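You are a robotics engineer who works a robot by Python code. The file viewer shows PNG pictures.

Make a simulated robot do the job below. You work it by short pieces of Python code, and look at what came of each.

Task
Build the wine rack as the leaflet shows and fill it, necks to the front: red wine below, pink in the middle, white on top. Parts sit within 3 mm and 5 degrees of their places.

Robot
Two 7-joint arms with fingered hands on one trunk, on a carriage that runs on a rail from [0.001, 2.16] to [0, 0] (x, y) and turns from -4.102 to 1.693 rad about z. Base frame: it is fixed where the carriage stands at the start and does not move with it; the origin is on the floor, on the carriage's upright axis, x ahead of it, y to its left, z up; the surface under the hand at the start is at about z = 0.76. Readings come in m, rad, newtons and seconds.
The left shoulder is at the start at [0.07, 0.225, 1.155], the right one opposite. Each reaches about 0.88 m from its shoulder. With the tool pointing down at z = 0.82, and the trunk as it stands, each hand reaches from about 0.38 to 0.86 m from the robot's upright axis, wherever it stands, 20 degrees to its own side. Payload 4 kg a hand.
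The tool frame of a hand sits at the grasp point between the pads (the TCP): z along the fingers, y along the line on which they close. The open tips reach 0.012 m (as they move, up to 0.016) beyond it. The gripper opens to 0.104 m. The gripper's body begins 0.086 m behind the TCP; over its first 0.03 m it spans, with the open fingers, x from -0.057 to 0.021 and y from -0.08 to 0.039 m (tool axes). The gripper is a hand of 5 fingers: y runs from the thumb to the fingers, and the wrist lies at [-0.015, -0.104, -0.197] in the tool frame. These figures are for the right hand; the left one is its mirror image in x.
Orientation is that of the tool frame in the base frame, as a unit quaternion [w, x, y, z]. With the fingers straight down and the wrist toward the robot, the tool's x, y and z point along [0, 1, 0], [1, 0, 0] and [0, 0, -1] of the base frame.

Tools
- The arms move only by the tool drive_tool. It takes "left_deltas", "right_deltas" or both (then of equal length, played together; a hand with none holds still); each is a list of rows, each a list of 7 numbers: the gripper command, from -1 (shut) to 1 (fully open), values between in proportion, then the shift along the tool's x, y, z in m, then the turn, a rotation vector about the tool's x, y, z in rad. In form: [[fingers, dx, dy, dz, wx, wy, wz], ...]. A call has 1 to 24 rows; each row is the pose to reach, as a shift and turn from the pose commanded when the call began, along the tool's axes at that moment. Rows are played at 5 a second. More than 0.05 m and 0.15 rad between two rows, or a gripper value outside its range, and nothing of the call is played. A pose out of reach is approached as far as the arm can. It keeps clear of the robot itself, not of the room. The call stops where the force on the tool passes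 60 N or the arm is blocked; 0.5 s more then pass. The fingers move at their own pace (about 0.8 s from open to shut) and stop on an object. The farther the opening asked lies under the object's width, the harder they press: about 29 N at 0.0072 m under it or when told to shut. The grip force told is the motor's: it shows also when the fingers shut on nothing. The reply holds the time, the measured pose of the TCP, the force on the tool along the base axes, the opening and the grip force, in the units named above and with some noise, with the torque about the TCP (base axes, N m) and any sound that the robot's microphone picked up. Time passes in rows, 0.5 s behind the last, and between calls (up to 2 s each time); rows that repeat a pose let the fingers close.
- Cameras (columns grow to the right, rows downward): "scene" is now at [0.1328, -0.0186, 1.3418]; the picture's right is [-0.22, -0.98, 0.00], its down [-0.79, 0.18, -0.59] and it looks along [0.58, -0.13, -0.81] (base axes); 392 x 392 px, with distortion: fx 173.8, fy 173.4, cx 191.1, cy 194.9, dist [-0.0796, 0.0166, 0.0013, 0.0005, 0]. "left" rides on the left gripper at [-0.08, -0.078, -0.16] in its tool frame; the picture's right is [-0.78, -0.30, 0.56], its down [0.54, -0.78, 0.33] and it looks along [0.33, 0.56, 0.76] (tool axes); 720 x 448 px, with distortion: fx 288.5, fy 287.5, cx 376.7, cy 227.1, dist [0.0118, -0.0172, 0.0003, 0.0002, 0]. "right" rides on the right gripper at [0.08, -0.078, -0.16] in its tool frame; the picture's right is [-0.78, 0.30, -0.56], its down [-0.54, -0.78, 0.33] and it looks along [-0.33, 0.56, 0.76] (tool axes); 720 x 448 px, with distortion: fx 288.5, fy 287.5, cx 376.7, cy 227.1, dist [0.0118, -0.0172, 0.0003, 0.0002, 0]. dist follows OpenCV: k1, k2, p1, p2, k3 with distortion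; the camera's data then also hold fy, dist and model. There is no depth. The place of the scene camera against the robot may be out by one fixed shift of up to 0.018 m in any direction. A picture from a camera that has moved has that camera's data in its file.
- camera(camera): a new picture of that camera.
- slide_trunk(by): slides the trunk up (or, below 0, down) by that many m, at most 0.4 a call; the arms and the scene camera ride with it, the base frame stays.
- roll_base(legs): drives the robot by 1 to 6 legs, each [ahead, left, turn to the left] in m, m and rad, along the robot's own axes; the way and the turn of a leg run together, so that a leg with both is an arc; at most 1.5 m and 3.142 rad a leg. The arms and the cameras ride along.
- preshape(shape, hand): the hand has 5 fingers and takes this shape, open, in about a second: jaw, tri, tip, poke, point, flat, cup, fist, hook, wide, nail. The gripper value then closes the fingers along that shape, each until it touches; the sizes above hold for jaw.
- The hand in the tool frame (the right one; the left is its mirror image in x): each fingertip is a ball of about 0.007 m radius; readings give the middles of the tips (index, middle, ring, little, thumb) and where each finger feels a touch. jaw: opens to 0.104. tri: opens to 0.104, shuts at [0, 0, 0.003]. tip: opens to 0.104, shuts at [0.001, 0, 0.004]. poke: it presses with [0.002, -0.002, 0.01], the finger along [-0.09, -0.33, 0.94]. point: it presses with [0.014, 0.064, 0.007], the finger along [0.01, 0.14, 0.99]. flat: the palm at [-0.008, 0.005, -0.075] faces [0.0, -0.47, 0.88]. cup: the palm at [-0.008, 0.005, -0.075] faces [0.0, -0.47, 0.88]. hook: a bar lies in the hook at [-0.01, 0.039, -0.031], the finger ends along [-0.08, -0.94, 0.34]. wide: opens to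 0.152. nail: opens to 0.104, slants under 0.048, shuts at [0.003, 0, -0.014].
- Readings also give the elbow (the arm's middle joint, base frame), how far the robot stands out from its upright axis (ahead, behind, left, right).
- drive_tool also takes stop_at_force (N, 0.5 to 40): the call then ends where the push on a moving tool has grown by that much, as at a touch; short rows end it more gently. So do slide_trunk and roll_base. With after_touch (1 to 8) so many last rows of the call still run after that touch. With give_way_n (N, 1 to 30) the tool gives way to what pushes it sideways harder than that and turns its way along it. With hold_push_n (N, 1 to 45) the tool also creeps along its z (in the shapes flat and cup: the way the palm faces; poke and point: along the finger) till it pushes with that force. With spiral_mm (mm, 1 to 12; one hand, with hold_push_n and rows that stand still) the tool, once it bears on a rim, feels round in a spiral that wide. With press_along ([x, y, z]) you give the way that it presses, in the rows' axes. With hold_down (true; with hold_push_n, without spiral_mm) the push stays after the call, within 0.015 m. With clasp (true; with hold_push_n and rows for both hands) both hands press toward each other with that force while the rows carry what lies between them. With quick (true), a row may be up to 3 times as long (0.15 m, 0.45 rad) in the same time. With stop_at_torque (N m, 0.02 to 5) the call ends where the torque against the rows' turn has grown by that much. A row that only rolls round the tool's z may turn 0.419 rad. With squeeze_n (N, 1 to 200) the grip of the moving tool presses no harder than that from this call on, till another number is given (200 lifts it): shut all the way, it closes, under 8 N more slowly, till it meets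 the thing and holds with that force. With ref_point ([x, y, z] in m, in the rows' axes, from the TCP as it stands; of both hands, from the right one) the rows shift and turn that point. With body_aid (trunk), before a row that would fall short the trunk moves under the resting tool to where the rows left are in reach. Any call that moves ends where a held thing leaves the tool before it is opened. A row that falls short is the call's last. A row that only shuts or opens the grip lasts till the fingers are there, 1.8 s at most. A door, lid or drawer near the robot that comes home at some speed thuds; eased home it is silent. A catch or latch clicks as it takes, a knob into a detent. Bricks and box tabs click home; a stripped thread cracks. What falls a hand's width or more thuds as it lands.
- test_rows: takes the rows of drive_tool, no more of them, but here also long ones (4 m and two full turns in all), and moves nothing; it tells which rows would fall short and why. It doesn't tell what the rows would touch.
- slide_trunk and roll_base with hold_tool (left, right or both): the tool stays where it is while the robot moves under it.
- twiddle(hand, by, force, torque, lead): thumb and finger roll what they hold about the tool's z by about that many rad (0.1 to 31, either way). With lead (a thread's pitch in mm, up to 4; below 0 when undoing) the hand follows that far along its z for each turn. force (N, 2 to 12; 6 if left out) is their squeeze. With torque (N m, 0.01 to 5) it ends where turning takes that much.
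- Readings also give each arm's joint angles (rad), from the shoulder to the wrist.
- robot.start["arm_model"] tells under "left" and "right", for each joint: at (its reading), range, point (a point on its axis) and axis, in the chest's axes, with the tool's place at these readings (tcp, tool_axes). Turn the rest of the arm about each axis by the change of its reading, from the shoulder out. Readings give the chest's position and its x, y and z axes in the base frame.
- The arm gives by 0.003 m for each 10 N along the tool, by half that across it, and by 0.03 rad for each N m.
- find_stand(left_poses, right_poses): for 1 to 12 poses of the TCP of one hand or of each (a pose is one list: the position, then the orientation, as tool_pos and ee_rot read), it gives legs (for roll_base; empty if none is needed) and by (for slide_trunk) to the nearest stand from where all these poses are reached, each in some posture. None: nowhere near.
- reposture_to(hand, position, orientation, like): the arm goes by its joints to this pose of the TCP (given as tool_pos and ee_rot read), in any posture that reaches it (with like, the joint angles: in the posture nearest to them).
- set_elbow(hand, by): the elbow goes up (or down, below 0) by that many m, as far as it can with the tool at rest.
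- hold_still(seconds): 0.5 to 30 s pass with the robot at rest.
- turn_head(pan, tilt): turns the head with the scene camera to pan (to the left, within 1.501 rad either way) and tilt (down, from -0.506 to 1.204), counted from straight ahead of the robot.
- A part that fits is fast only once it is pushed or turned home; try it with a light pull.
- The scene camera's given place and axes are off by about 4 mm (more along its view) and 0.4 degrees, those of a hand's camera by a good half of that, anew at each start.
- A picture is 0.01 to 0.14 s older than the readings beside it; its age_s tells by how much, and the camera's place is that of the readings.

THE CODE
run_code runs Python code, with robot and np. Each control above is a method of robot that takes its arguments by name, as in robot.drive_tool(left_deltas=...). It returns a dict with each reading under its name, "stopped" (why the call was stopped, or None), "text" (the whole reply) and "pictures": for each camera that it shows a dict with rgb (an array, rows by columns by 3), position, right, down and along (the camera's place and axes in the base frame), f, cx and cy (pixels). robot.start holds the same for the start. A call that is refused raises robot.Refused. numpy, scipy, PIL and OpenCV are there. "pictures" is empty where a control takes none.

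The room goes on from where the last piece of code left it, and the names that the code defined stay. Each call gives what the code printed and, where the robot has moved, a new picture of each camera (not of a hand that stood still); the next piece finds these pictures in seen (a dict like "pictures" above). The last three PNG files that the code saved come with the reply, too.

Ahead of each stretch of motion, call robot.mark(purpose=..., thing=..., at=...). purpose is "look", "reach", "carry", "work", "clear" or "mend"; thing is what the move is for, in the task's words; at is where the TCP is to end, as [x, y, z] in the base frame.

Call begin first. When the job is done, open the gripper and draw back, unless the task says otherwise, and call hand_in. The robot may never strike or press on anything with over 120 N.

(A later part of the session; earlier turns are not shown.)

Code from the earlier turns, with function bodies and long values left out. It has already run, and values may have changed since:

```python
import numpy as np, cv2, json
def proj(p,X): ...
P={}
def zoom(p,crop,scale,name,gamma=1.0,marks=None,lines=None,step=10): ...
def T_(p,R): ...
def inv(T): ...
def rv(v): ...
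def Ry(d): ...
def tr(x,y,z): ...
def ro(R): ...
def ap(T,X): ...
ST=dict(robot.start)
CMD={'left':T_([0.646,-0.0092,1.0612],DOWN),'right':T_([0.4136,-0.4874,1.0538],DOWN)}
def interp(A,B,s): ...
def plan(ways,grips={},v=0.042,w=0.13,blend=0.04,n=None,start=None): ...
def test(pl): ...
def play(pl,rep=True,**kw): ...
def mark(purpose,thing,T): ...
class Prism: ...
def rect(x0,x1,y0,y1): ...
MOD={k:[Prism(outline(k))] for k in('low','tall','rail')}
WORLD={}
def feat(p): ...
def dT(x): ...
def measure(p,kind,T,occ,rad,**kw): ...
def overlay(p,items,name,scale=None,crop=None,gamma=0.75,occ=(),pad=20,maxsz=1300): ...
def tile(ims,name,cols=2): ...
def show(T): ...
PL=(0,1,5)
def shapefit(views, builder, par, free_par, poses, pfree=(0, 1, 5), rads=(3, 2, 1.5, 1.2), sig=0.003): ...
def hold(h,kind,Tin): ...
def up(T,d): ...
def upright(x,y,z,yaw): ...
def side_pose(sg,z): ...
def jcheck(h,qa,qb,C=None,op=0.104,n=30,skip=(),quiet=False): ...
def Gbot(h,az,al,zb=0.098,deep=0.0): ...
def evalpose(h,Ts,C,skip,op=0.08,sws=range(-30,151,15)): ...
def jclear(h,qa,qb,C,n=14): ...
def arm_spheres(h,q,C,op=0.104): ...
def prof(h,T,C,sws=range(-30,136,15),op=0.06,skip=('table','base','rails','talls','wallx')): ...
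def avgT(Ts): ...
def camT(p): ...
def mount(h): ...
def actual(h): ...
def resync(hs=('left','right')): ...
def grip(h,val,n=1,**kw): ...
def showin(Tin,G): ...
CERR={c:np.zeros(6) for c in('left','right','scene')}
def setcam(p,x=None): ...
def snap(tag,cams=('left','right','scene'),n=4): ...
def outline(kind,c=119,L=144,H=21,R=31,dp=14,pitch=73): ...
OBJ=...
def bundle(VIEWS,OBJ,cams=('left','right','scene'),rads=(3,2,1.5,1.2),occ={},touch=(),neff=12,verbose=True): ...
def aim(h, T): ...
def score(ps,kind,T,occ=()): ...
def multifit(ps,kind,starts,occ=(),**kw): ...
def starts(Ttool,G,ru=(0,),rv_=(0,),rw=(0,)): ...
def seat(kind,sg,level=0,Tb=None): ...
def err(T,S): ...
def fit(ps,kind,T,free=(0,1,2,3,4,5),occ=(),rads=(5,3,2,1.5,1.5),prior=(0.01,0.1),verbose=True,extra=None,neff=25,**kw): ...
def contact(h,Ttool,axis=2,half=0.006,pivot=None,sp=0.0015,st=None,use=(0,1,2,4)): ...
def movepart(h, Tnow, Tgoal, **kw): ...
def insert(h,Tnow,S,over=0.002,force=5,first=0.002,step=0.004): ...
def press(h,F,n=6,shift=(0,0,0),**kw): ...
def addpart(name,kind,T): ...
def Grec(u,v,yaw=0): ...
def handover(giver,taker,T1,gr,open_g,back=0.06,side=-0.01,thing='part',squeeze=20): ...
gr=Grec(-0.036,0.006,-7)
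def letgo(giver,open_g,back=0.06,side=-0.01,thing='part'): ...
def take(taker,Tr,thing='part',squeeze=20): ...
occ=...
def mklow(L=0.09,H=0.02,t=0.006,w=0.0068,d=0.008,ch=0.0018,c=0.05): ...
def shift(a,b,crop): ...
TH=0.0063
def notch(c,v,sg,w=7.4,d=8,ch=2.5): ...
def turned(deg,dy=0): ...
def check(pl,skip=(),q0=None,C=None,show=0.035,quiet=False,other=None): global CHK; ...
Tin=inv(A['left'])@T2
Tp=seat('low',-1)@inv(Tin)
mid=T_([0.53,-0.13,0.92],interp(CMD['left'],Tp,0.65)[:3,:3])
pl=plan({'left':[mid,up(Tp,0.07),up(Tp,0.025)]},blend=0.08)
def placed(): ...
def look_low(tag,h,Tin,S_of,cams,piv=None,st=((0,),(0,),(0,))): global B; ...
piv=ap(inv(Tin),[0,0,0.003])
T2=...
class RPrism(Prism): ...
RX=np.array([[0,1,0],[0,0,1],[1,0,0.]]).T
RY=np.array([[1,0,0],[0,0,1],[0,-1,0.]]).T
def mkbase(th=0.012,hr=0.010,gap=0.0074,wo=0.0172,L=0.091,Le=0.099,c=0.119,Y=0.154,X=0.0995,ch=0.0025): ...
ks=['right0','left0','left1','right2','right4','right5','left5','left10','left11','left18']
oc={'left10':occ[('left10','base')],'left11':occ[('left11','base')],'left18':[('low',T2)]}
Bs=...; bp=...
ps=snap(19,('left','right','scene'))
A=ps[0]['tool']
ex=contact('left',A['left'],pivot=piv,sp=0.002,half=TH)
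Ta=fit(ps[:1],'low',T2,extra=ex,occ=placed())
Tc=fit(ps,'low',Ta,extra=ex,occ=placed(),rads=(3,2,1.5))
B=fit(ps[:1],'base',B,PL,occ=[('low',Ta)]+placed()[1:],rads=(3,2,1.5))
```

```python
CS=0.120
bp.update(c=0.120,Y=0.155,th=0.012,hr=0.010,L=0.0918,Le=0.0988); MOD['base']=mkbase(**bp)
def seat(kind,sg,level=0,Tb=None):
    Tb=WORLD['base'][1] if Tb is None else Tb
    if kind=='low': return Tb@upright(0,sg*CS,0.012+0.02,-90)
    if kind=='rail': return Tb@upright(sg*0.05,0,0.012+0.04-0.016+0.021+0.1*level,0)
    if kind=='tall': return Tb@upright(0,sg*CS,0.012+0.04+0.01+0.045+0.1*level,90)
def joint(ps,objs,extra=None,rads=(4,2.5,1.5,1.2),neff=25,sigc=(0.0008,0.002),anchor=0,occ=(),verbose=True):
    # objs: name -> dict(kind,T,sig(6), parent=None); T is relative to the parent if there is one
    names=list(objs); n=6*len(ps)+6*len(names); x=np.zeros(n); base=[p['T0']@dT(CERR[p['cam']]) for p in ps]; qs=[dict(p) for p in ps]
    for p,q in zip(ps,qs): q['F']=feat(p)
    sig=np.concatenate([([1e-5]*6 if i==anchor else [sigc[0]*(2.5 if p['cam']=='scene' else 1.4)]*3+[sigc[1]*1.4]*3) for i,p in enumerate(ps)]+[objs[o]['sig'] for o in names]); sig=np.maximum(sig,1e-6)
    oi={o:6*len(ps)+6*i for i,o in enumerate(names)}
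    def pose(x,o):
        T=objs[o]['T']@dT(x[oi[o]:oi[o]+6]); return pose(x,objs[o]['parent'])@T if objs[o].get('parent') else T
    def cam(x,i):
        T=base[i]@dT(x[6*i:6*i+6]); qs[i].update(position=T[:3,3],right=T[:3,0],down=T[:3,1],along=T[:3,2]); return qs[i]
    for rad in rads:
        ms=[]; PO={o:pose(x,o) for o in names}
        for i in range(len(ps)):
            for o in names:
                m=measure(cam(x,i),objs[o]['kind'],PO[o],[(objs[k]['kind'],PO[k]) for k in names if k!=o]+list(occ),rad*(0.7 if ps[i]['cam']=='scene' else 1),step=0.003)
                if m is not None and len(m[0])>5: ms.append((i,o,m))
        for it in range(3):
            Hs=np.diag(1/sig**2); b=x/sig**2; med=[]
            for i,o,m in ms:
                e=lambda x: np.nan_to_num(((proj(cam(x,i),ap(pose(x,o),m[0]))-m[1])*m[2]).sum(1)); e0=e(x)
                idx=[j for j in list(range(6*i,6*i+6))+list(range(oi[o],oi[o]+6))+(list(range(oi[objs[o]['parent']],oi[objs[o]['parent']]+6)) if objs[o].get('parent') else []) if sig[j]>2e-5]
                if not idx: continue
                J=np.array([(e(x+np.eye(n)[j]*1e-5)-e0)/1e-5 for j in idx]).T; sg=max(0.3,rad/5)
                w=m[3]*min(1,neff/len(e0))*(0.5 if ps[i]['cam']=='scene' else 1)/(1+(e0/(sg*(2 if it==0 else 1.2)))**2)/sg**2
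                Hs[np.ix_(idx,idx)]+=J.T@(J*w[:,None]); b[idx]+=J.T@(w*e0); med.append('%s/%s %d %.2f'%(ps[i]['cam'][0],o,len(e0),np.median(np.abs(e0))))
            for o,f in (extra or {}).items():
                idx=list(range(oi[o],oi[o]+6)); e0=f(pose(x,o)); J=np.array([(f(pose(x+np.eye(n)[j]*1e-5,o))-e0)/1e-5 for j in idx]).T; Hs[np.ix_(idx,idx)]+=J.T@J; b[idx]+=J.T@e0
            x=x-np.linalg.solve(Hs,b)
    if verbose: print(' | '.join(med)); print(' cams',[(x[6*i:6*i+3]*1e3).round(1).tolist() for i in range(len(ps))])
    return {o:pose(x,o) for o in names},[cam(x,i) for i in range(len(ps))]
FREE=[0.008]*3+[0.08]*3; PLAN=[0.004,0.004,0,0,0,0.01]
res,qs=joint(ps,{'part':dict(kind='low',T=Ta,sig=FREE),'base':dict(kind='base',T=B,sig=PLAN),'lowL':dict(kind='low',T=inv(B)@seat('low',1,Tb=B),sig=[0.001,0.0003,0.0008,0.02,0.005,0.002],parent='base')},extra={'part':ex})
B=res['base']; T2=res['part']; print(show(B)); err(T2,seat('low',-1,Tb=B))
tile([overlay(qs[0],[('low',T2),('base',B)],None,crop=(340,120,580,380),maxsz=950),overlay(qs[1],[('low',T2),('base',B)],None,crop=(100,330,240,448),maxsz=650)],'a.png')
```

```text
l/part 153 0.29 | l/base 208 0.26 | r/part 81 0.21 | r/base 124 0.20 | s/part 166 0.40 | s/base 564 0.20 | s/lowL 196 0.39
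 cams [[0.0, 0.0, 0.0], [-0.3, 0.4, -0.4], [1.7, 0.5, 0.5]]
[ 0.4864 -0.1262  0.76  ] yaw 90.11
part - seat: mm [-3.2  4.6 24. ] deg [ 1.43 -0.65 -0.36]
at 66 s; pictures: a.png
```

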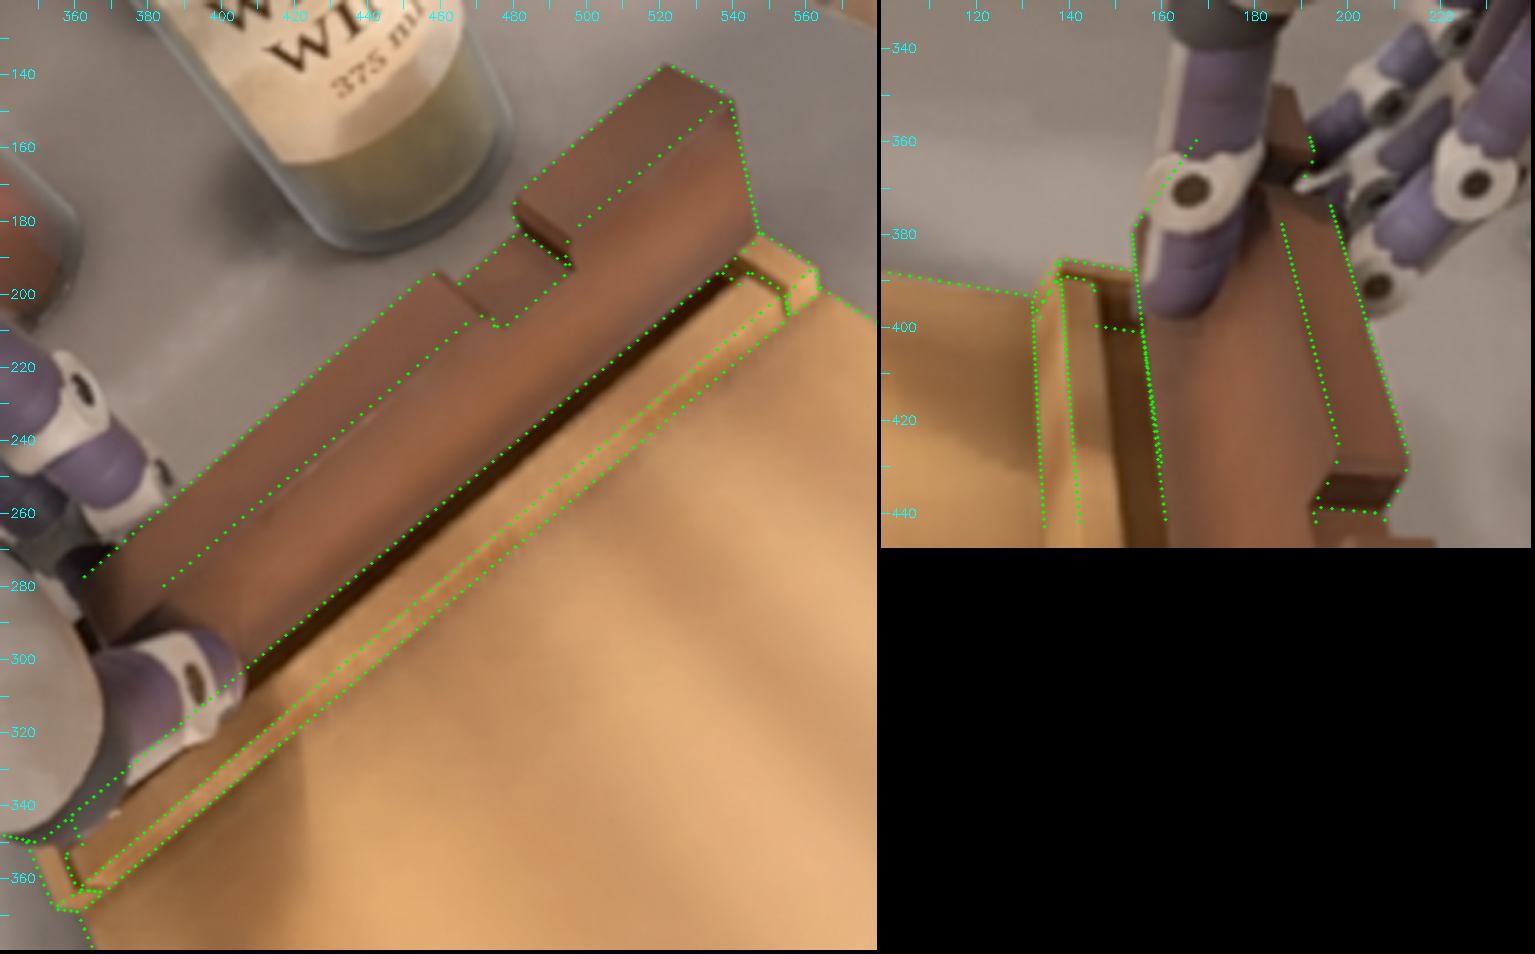

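```python
WORLD['base']=('base',B); S=seat('low',-1); A0=ps[0]['tool']['left']; Tin=inv(A0)@T2
Tt=movepart('left',T2,up(S,0.013)); pl=plan({'left':Tt},v=0.01,w=0.04); play(pl)
```

```text
left pos [ 0.5173 -0.2479  0.811 ] off mm [-0.8 -0.  -1.6] deg [-0.1 -0.2 -0.4] F [0.4, 0.3, -0.6] M [0.0, -0.01, 0.0] open 0.0025 grip 19.4 q [ 1.24 -0.16 -1.38  0.57  1.8  -0.92 -0.92] elbow [0.41 0.14 1.05]
   t: 66.9 | left_touch: [[-0.0073, 0.0054, 0.004], [0.011, 0.0014, 0.0039], [0.0276, -0.0007, 0.0002], [0.0419, -0.0032, -0.0125], [-0.0013, -0.0091, 0.0028]] | left joints allow a turn about the tool's z of: [0.0, -1.745] | chest position: [-0.0001, 0.1482, 1.1563]
at 67 s; pictures: scene, left
```

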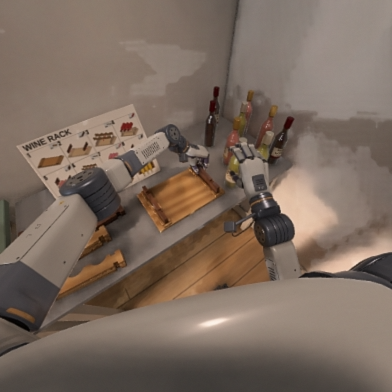

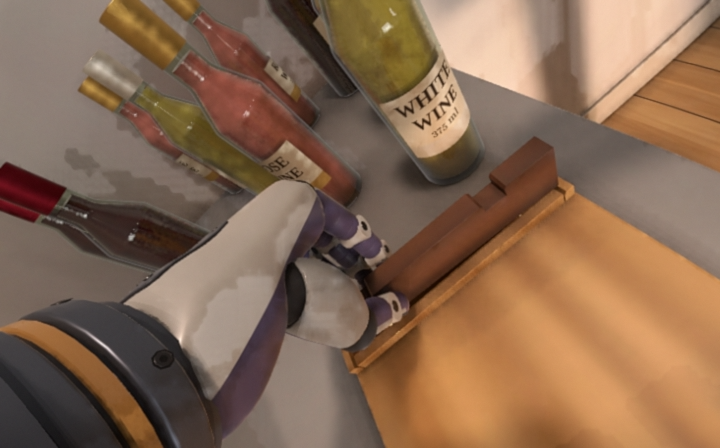

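```python
ps=snap(20,('left','right','scene')); A=ps[0]['tool']; ex=contact('left',A['left'],pivot=piv,sp=0.002,half=TH)
res,qs=joint(ps,{'part':dict(kind='low',T=A['left']@Tin,sig=FREE),'base':dict(kind='base',T=B,sig=PLAN),'lowL':dict(kind='low',T=inv(B)@seat('low',1,Tb=B),sig=[0.001,0.0003,0.0008,0.02,0.005,0.002],parent='base')},extra={'part':ex})
B=res['base']; T2=res['part']; print(show(B)); err(T2,seat('low',-1,Tb=B))
tile([overlay(qs[0],[('low',T2),('base',B)],None,crop=(340,120,580,380),maxsz=950),overlay(qs[1],[('low',T2),('base',B)],None,crop=(100,330,240,448),maxsz=650)],'a.png')
```

```text
l/part 114 0.32 | l/base 207 0.24 | r/part 66 0.23 | r/base 106 0.17 | s/part 166 0.41 | s/base 568 0.26 | s/lowL 181 0.25
 cams [[0.0, 0.0, 0.0], [-0.8, -0.1, -0.3], [1.2, 0.3, 0.4]]
[ 0.4871 -0.1256  0.76  ] yaw 90.08
part - seat: mm [ 0.4  1.  11.3] deg [-0.79 -0.03 -2.26]
at 67 s; pictures: a.png
```

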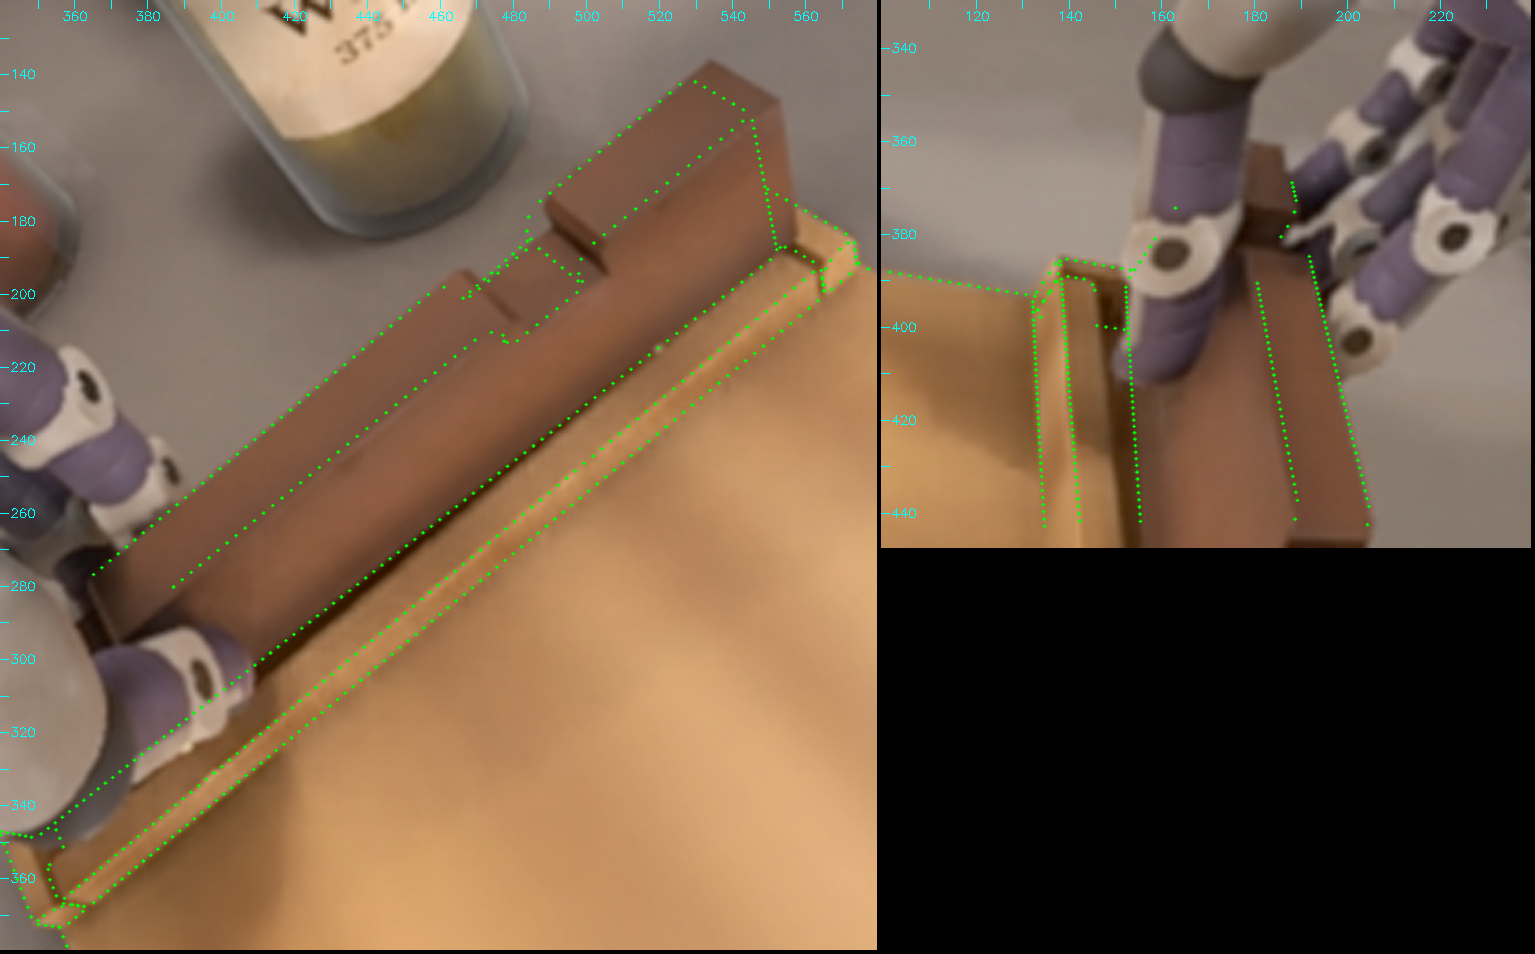

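```python
def contact(h,Ttool,axis=2,half=None,pivot=None,sp=0.002,st=None,use=(0,1,2,4)):
    half=TH if half is None else half
    st=st or ST; tips=np.array(st[h+'_fingertips']); tc=st.get(h+'_touch') or [None]*5; ids=[i for i in use if tc[i] is not None]
    Xt=ap(Ttool,tips[ids]); Xc=ap(Ttool,np.array([tc[i] for i in ids])); sg=np.array([1 if i==4 else -1 for i in ids])*(1 if axis==2 else -1)
    Xp=ap(Ttool,pivpt(h,st))
    def e(T):
        Ti=inv(T); out=[]
        for X,d0 in((Xt,0.0055),(Xc,0.001)):
            d=ap(Ti,X)[:,axis]*sg-half-d0; m=(d[sg>0].mean()+d[sg<0].mean())/2 if (sg>0).any() and (sg<0).any() else 0
            out+=list((d-m)/0.001)
        if pivot is not None: out+=list((ap(Ti,Xp)-pivot)[:2]/sp)
        return np.array(out)
    return e
def pivpt(h,st=None):
    t=np.array((st or ST)[h+'_fingertips']); return (t[0]+t[4])/2
print(ST['left_fingertips'])
ex=contact('left',A['left'])
T2=multifit(ps[:1],'low',[A['left']@Tin@tr(d,0,0)@ro(Ry(a)) for d in(0,0.003,0.006) for a in(0,-2)],extra=ex,occ=placed())
res,qs=joint(ps,{'part':dict(kind='low',T=T2,sig=FREE),'base':dict(kind='base',T=B,sig=PLAN),'lowL':dict(kind='low',T=inv(B)@seat('low',1,Tb=B),sig=[0.001,0.0003,0.0008,0.02,0.005,0.002],parent='base')},extra={'part':ex},rads=(2.5,1.5,1.2))
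B=res['base']; T2=res['part']; print(show(B)); err(T2,seat('low',-1,Tb=B)); print(ap(inv(T2)@A['left'],pivpt('left')))
tile([overlay(qs[0],[('low',T2),('base',B)],None,crop=(340,120,580,380),maxsz=950),overlay(qs[1],[('low',T2),('base',B)],None,crop=(100,330,240,448),maxsz=650)],'a.png')
```

```text
[[-0.0069, 0.0089, 0.0044], [0.0121, 0.0072, 0.0047], [0.0275, 0.0041, 0.0006], [0.0424, 0.0023, -0.0118], [-0.0012, -0.0146, 0.0034]]
scores [np.float64(0.52), np.float64(0.52), np.float64(0.52), np.float64(0.52), np.float64(0.51), np.float64(0.49)]
 fit low n [136] med 0.26 moved [-0.  -0.  -0.   0.2 -0.1  0.1] sd [0.27 0.48 0.29 0.31 0.2  0.34]
l/part 134 0.27 | l/base 209 0.23 | r/part 70 0.23 | r/base 106 0.17 | s/part 170 0.34 | s/base 567 0.20 | s/lowL 183 0.26
 cams [[0.0, 0.0, 0.0], [-0.4, -0.0, -0.4], [1.3, 0.5, 0.2]]
[ 0.4871 -0.1256  0.76  ] yaw 90.05
part - seat: mm [-3.   1.7 12.1] deg [-1.06  0.88 -2.91]
[-0.0306  0.0037  0.0006]
at 67 s; pictures: a.png
```

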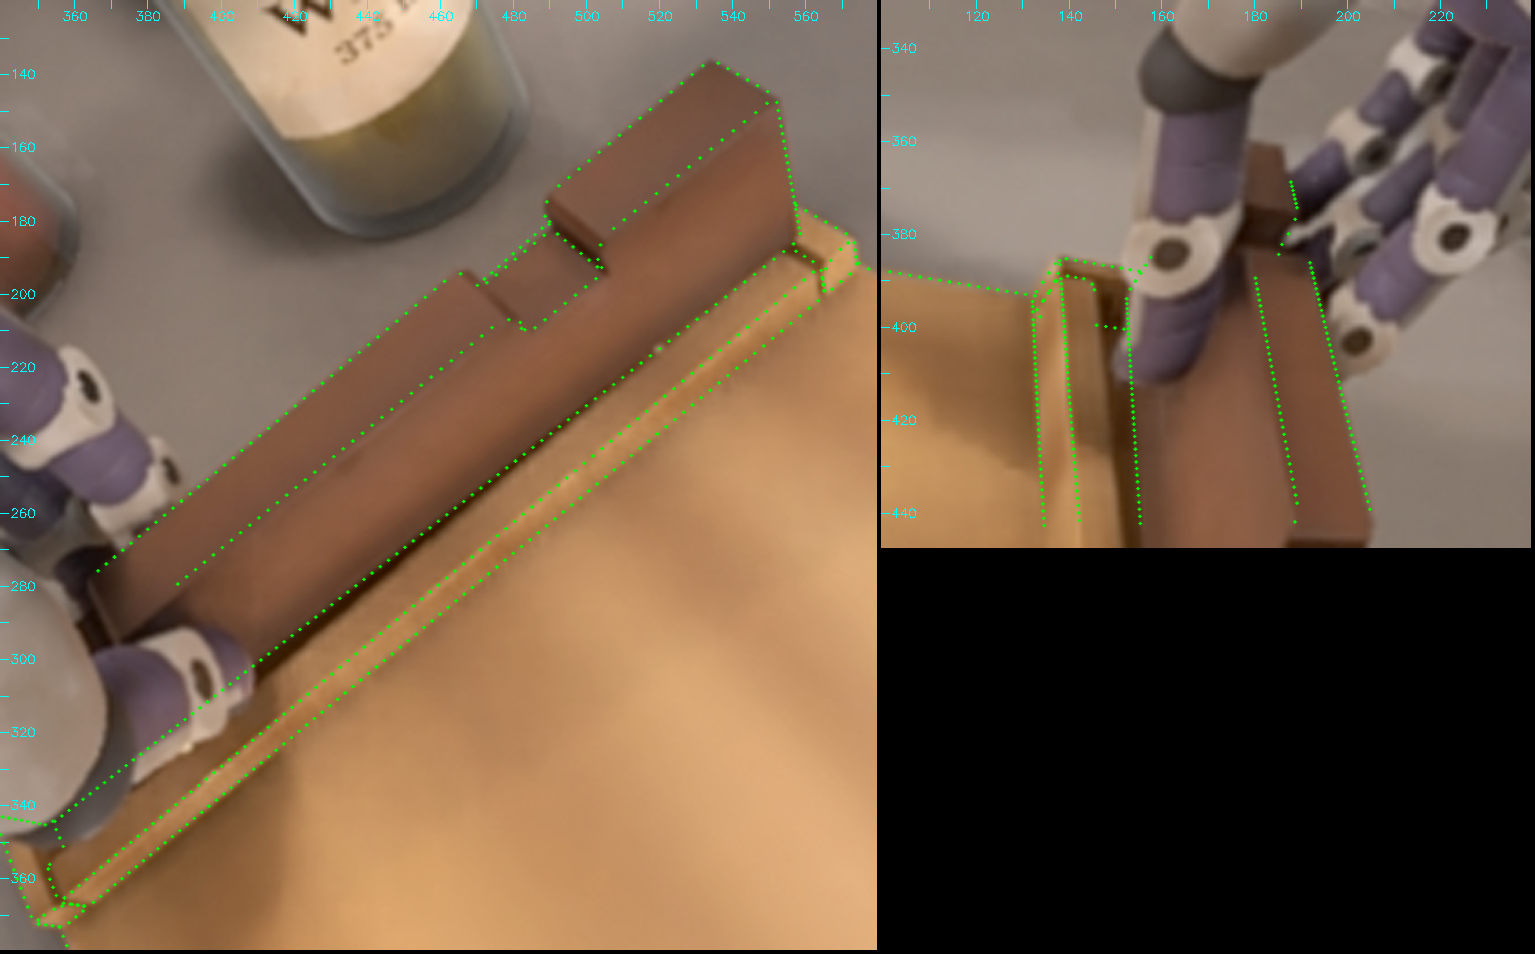

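```python
WORLD['base']=('base',B); S=seat('low',-1); Tin=inv(A['left'])@T2
Tt=movepart('left',T2,up(S,0.012)); pl=plan({'left':Tt},v=0.004,w=0.025); play(pl); print(ST['left_fingertips'])
def meas_low(tag):
    global B,T2,Tin,A,ps,qs
    ps=snap(tag,('left','right','scene')); A=ps[0]['tool']; ex=contact('left',A['left'])
    T2=multifit(ps[:1],'low',[A['left']@Tin@tr(d,0,0)@ro(Ry(a)) for d in(-0.004,0,0.004) for a in(2,-1)],extra=ex,occ=placed())
    res,qs=joint(ps,{'part':dict(kind='low',T=T2,sig=FREE),'base':dict(kind='base',T=B,sig=PLAN),'lowL':dict(kind='low',T=inv(B)@seat('low',1,Tb=B),sig=[0.001,0.0003,0.0008,0.02,0.005,0.002],parent='base')},extra={'part':ex},rads=(2.5,1.5,1.2))
    B=res['base']; T2=res['part']; print(show(B)); err(T2,seat('low',-1,Tb=B)); Tin=inv(A['left'])@T2; showin(Tin,gr)
    tile([overlay(qs[0],[('low',T2),('base',B)],None,crop=(340,120,580,380),maxsz=950),overlay(qs[1],[('low',T2),('base',B)],None,crop=(100,330,240,448),maxsz=650)],'a.png')
meas_low(21)
```

```text
left pos [ 0.5218 -0.2482  0.812 ] off mm [0.3 0.1 0.4] deg [0.  0.1 0.1] F [-0.2, -0.3, 0.7] M [-0.02, 0.04, -0.04] open 0.0017 grip 19.9 q [ 1.25 -0.15 -1.41  0.6   1.77 -0.89 -0.82] elbow [0.42 0.14 1.06]
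   t: 68.3 | left_touch: [[-0.0028, 0.0047, 0.0039], [0.0102, 0.0029, 0.0046], [0.0257, -0.0006, -0.0007], -, [0.0019, -0.01, 0.0028]] | left joints allow a turn about the tool's z of: [0.175, -1.745] | chest position: [-0.0003, 0.1479, 1.1562]
[[-0.0013, 0.0089, 0.0053], [0.0121, 0.0072, 0.0047], [0.0275, 0.0041, 0.0006], [0.0422, 0.0025, -0.0135], [-0.0003, -0.0149, 0.0031]]
scores [np.float64(0.52), np.float64(0.52), np.float64(0.51), np.float64(0.5), np.float64(0.49), np.float64(0.43)]
 fit low n [122] med 0.21 moved [-0.   0.   0.  -0.   0.1 -0.1] sd [0.23 0.28 0.23 0.33 0.3  0.37]
l/part 123 0.21 | l/base 206 0.21 | r/part 66 0.25 | r/base 102 0.19 | s/part 154 0.38 | s/base 544 0.25 | s/lowL 188 0.36
 cams [[0.0, 0.0, 0.0], [0.5, 0.3, -0.1], [2.4, 0.6, 0.3]]
[ 0.4849 -0.1273  0.76  ] yaw 90.14
part - seat: mm [ 4.  -1.  11.3] deg [8.68 0.87 2.36]
in hand: part moved (u,v,w) mm [-5.  -4.3  0.4] deg [-12.5   5.9  -1.9]
at 68 s; pictures: scene, left, a.png
```

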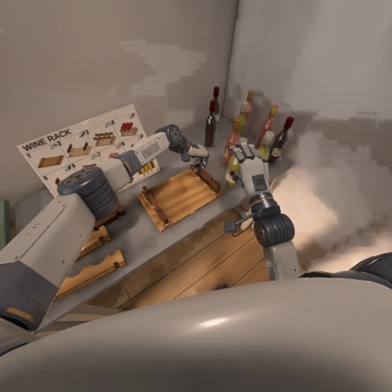

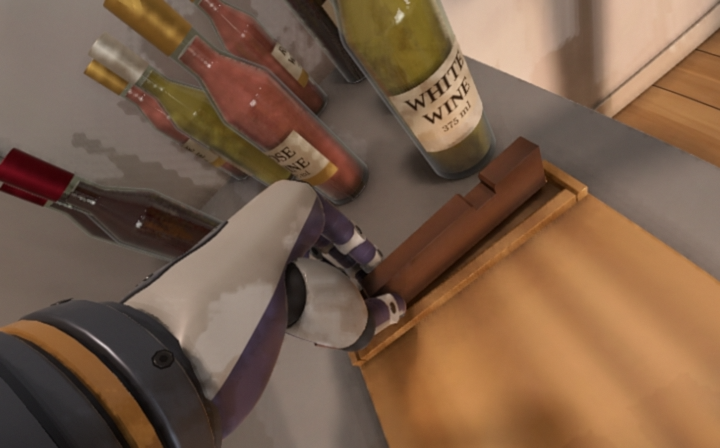

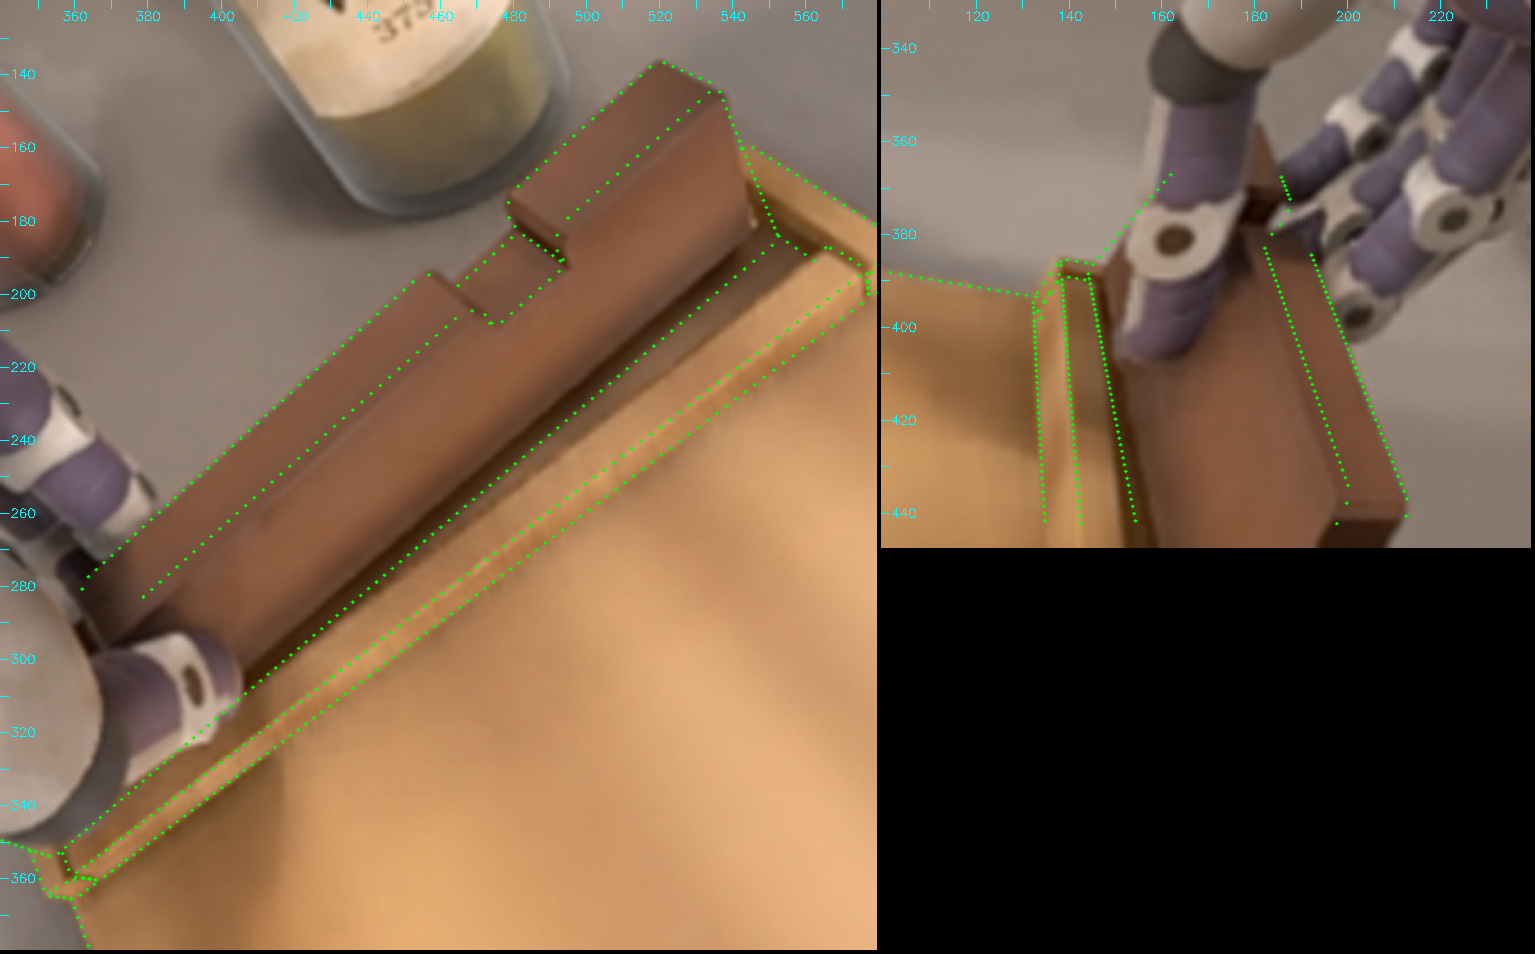

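```python
mark('mend','low side',CMD['left'])
for i in range(2):
    play({'left':[(CMD['left'],-1)]*2},rep=False,squeeze_n=10); print(ST['t'],ST['left_opening'],ST['left_grip_force'],ST['left_fingertips'],[t is not None for t in ST['left_touch']])
    q=robot.camera(camera='left')['pictures']['left']; P_=zoom(q,(340,120,580,380),2.5,None); globals()['im%d'%i]=P_
tile([im0,im1],'a.png')
```

```text
69.2 0.0034 10.7 [[-0.0061, 0.0097, 0.005], [0.011, 0.0072, 0.0051], [0.0284, 0.0053, 0.0014], [0.0414, 0.0042, -0.0119], [0.0016, -0.0155, 0.0024]] [True, True, True, True, True]
69.8 0.003 9.8 [[-0.0061, 0.0097, 0.005], [0.0116, 0.0079, 0.0054], [0.0284, 0.0053, 0.0014], [0.0414, 0.0042, -0.0119], [0.001, -0.0156, 0.0033]] [True, True, True, True, True]
at 70 s; pictures: scene, a.png
```

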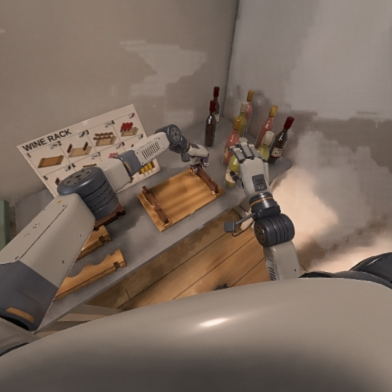

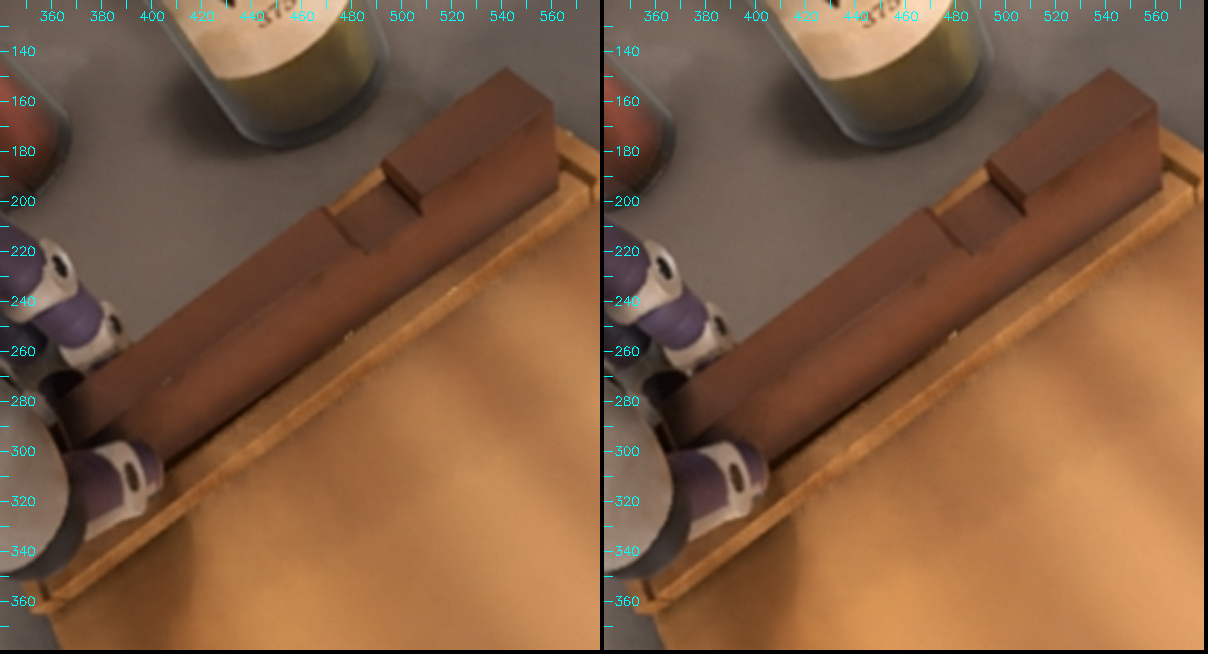

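```python
def meas_low(tag,sts):
    global B,T2,Tin,A,ps,qs
    ps=snap(tag,('left','right','scene')); A=ps[0]['tool']; ex=contact('left',A['left'],pivot=np.array([-0.031,0.0035,0]))
    T2=multifit(ps[:2],'low',sts(A),extra=ex,occ=placed())
    res,qs=joint(ps,{'part':dict(kind='low',T=T2,sig=FREE),'base':dict(kind='base',T=B,sig=PLAN),'lowL':dict(kind='low',T=inv(B)@seat('low',1,Tb=B),sig=[0.001,0.0003,0.0008,0.02,0.005,0.002],parent='base')},extra={'part':ex},rads=(2.5,1.5,1.2))
    B=res['base']; T2=res['part']; print(show(B)); err(T2,seat('low',-1,Tb=B)); Tin=inv(A['left'])@T2; showin(Tin,gr)
    tile([overlay(qs[0],[('low',T2),('base',B)],None,crop=(340,120,600,380),maxsz=950),overlay(qs[1],[('low',T2),('base',B)],None,crop=(100,330,240,448),maxsz=650)],'a.png')
meas_low(22,lambda A:starts(A['left'],gr,(-4,0,4),(-2,2),(-3,0)))
```

```text
scores [np.float64(0.57), np.float64(0.57), np.float64(0.57), np.float64(0.56), np.float64(0.48), np.float64(0.4)]
 fit low n [128, 77] med 0.28 moved [-0.  0.  0.  0. -0.  0.] sd [0.17 0.31 0.18 0.21 0.15 0.27]
l/part 128 0.28 | l/base 219 0.25 | r/part 72 0.25 | r/base 107 0.16 | s/part 169 0.39 | s/base 607 0.26 | s/lowL 176 0.32
 cams [[0.0, 0.0, 0.0], [1.0, 0.4, -0.3], [2.3, 0.8, 0.2]]
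[ 0.485  -0.1273  0.76  ] yaw 90.03
part - seat: mm [ 4.   2.6 11.5] deg [-1.56 -0.06 -3.16]
in hand: part moved (u,v,w) mm [-4.5 -3.8  3.7] deg [-2.5  0.  -2.9]
at 70 s; pictures: a.png
```

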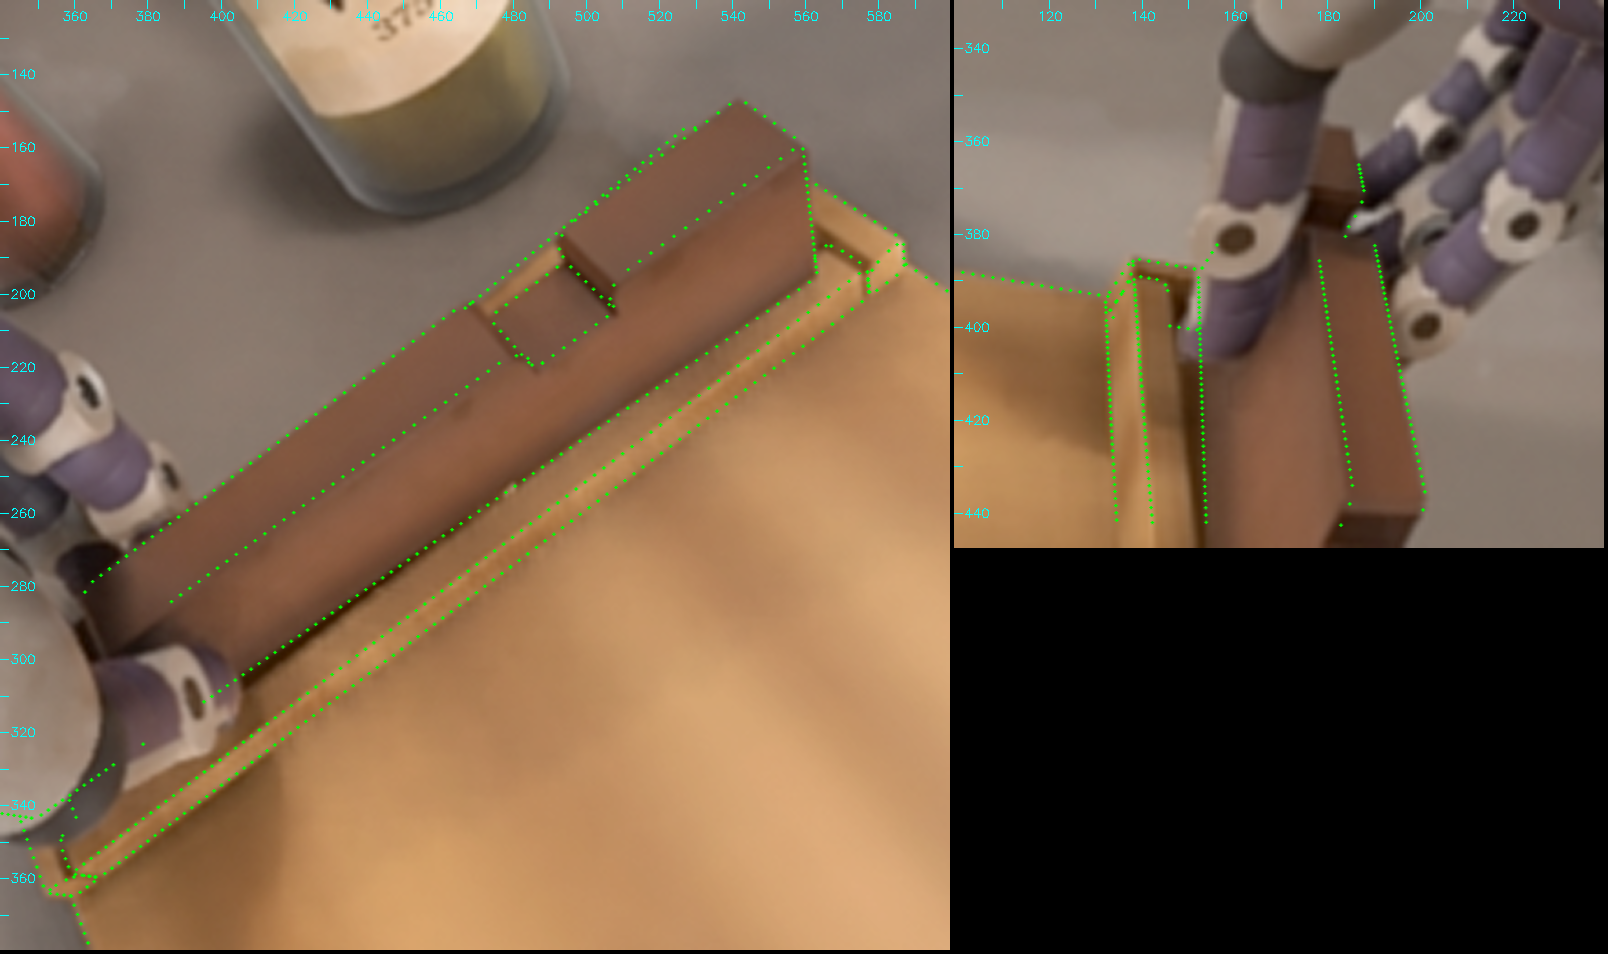

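```python
WORLD['base']=('base',B); S=seat('low',-1)
mark('carry','low side',S@inv(Tin))
Tt=movepart('left',T2,up(S,0.0122)); pl=plan({'left':Tt},v=0.004,w=0.025); play(pl)
Tin0=Tin.copy(); meas_low(23,lambda A:[A['left']@Tin0,A['left']@Tin0@ro(Ry(1.5))])
```

```text
left pos [ 0.5198 -0.2508  0.8127] off mm [ 2.8 -0.2  0.2] deg [-0.1 -0.   0. ] F [-0.6, 0.2, 0.4] M [-0.02, -0.01, -0.04] open 0.0031 grip 10.5 q [ 1.26 -0.14 -1.45  0.64  1.72 -0.87 -0.7 ] elbow [0.42 0.14 1.06]
   t: 71.0 | left_touch: [[-0.007, 0.0047, 0.0047], [0.0104, 0.0018, 0.0052], [0.0277, 0.0, 0.0005], [0.0418, -0.0017, -0.0128], [0.0004, -0.0111, 0.003]] | left joints allow a turn about the tool's z of: [0.175, -1.571] | chest position: [-0.0004, 0.1479, 1.1562]
scores [np.float64(0.47), np.float64(0.46)]
 fit low n [115, 51] med 0.27 moved [ 0.1 -0.2 -0.2 -0.1  0.1 -0.1] sd [0.17 0.26 0.21 0.27 0.18 0.25]
l/part 110 0.38 | l/base 205 0.45 | r/part 57 0.54 | r/base 102 0.19 | s/part 175 0.27 | s/base 600 0.25 | s/lowL 191 0.41
 cams [[0.0, 0.0, 0.0], [-0.7, 1.3, -0.0], [2.8, 1.1, -0.1]]
[ 0.484  -0.1271  0.76  ] yaw 90.50
part - seat: mm [0.5 0.3 9.9] deg [9.6  0.22 0.02]
in hand: part moved (u,v,w) mm [-4.  -6.4  4.6] deg [-12.1   0.7  -2.7]
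at 71 s; pictures: scene, left, a.png
```

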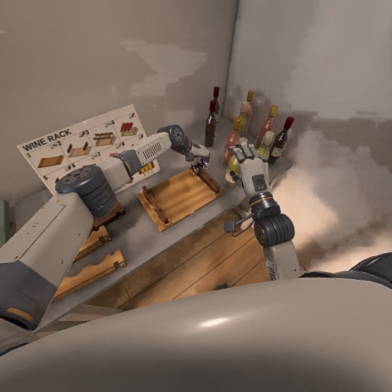

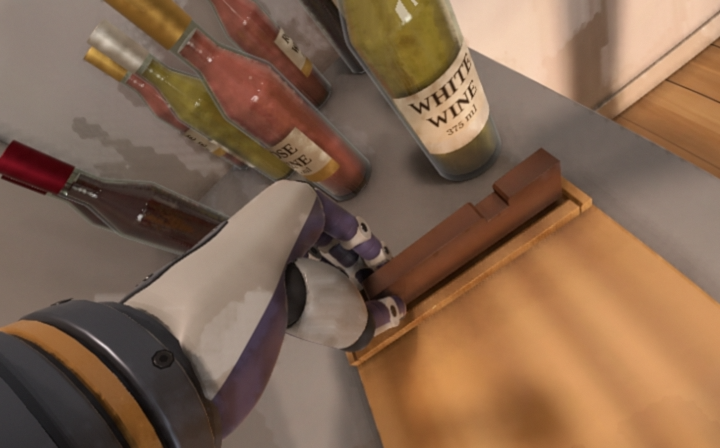

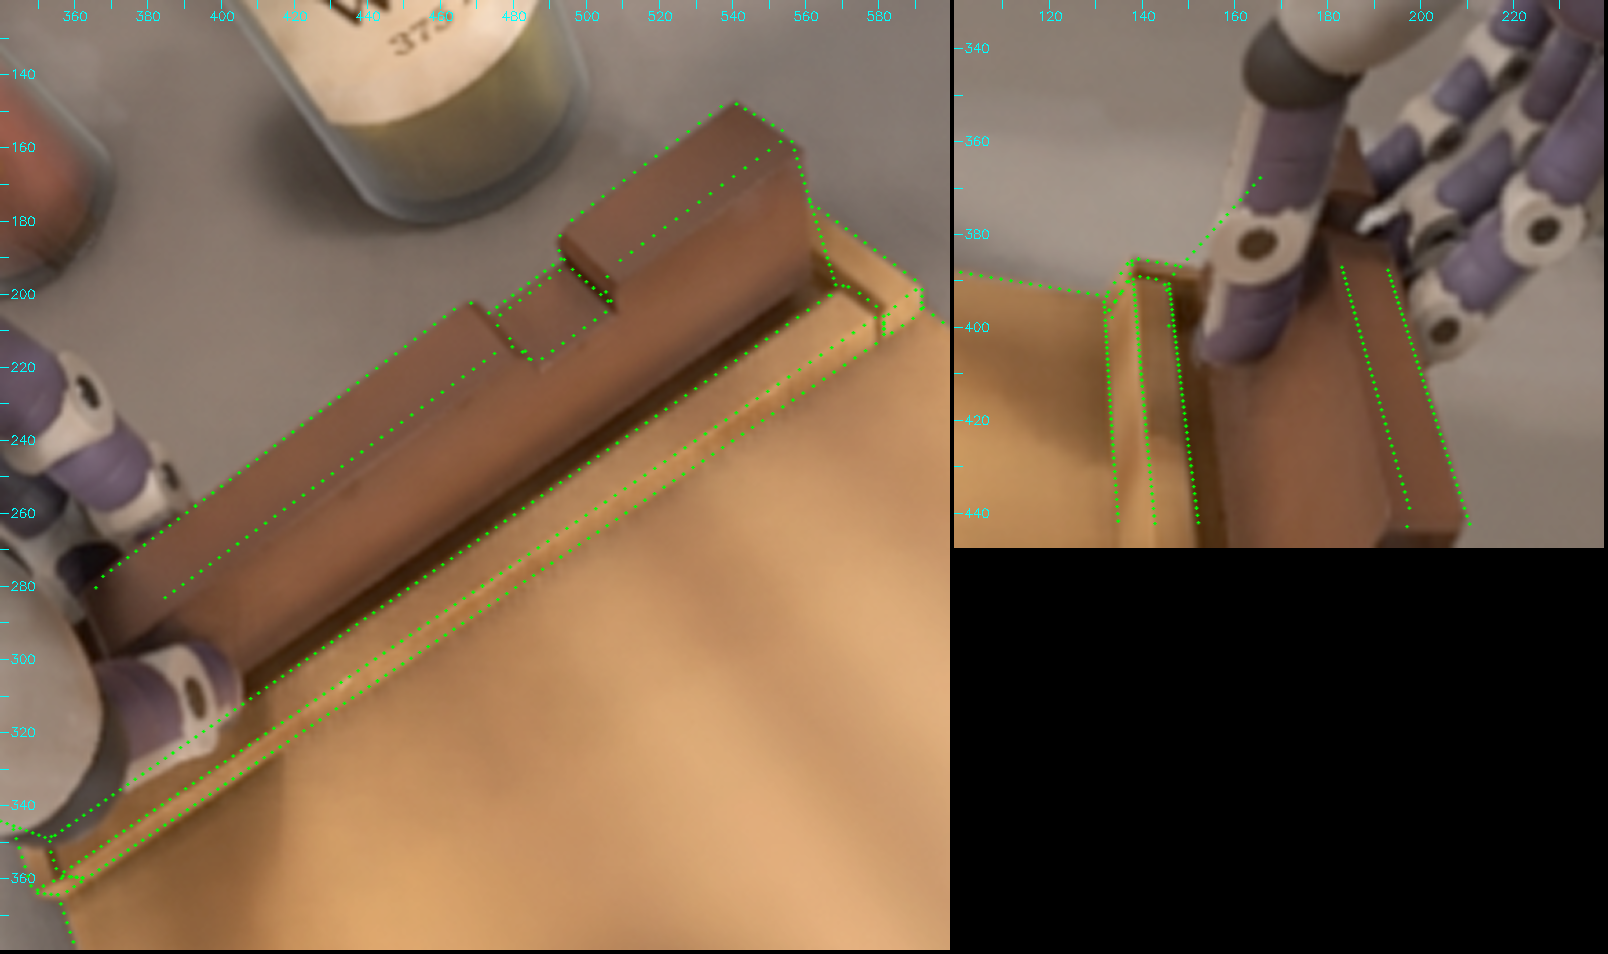

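```python
TIGHT=[0.002]*3+[0.015]*3
ps=snap(24,('left','right','scene')); A=ps[0]['tool']
Bq=fit(ps[:1],'base',WORLD['base'][1],PL,occ=[('low',A['left']@Tin0)],rads=(3,2,1.5))
res,qs=joint(ps,{'part':dict(kind='low',T=A['left']@Tin0,sig=TIGHT),'base':dict(kind='base',T=Bq,sig=PLAN),'lowL':dict(kind='low',T=inv(B)@seat('low',1,Tb=B),sig=[0.001,0.0003,0.0008,0.02,0.005,0.002],parent='base')},rads=(2,1.5,1.2))
B=res['base']; T2=res['part']; print(show(B)); err(T2,seat('low',-1,Tb=B)); Tin=inv(A['left'])@T2; showin(Tin,gr)
tile([overlay(qs[0],[('low',T2),('base',B)],None,crop=(340,120,600,380),maxsz=950),overlay(qs[1],[('low',T2),('base',B)],None,crop=(100,330,240,448),maxsz=650)],'a.png')
```

```text
fit base n [211] med 0.30 moved [-1.3  0.5  0.7] sd [0.13 0.08 0.06]
l/part 131 0.15 | l/base 211 0.34 | r/part 74 0.39 | r/base 105 0.21 | s/part 171 0.49 | s/base 600 0.28 | s/lowL 183 0.38
 cams [[0.0, 0.0, 0.0], [1.3, -0.2, -0.5], [2.5, 1.3, 0.7]]
[ 0.4838 -0.1269  0.76  ] yaw 90.66
part - seat: mm [ 1.2 -0.9 12.4] deg [-0.22 -0.82 -0.06]
in hand: part moved (u,v,w) mm [-4.7 -3.9  3.6] deg [-2.3  0.5 -3.7]
at 71 s; pictures: a.png
```

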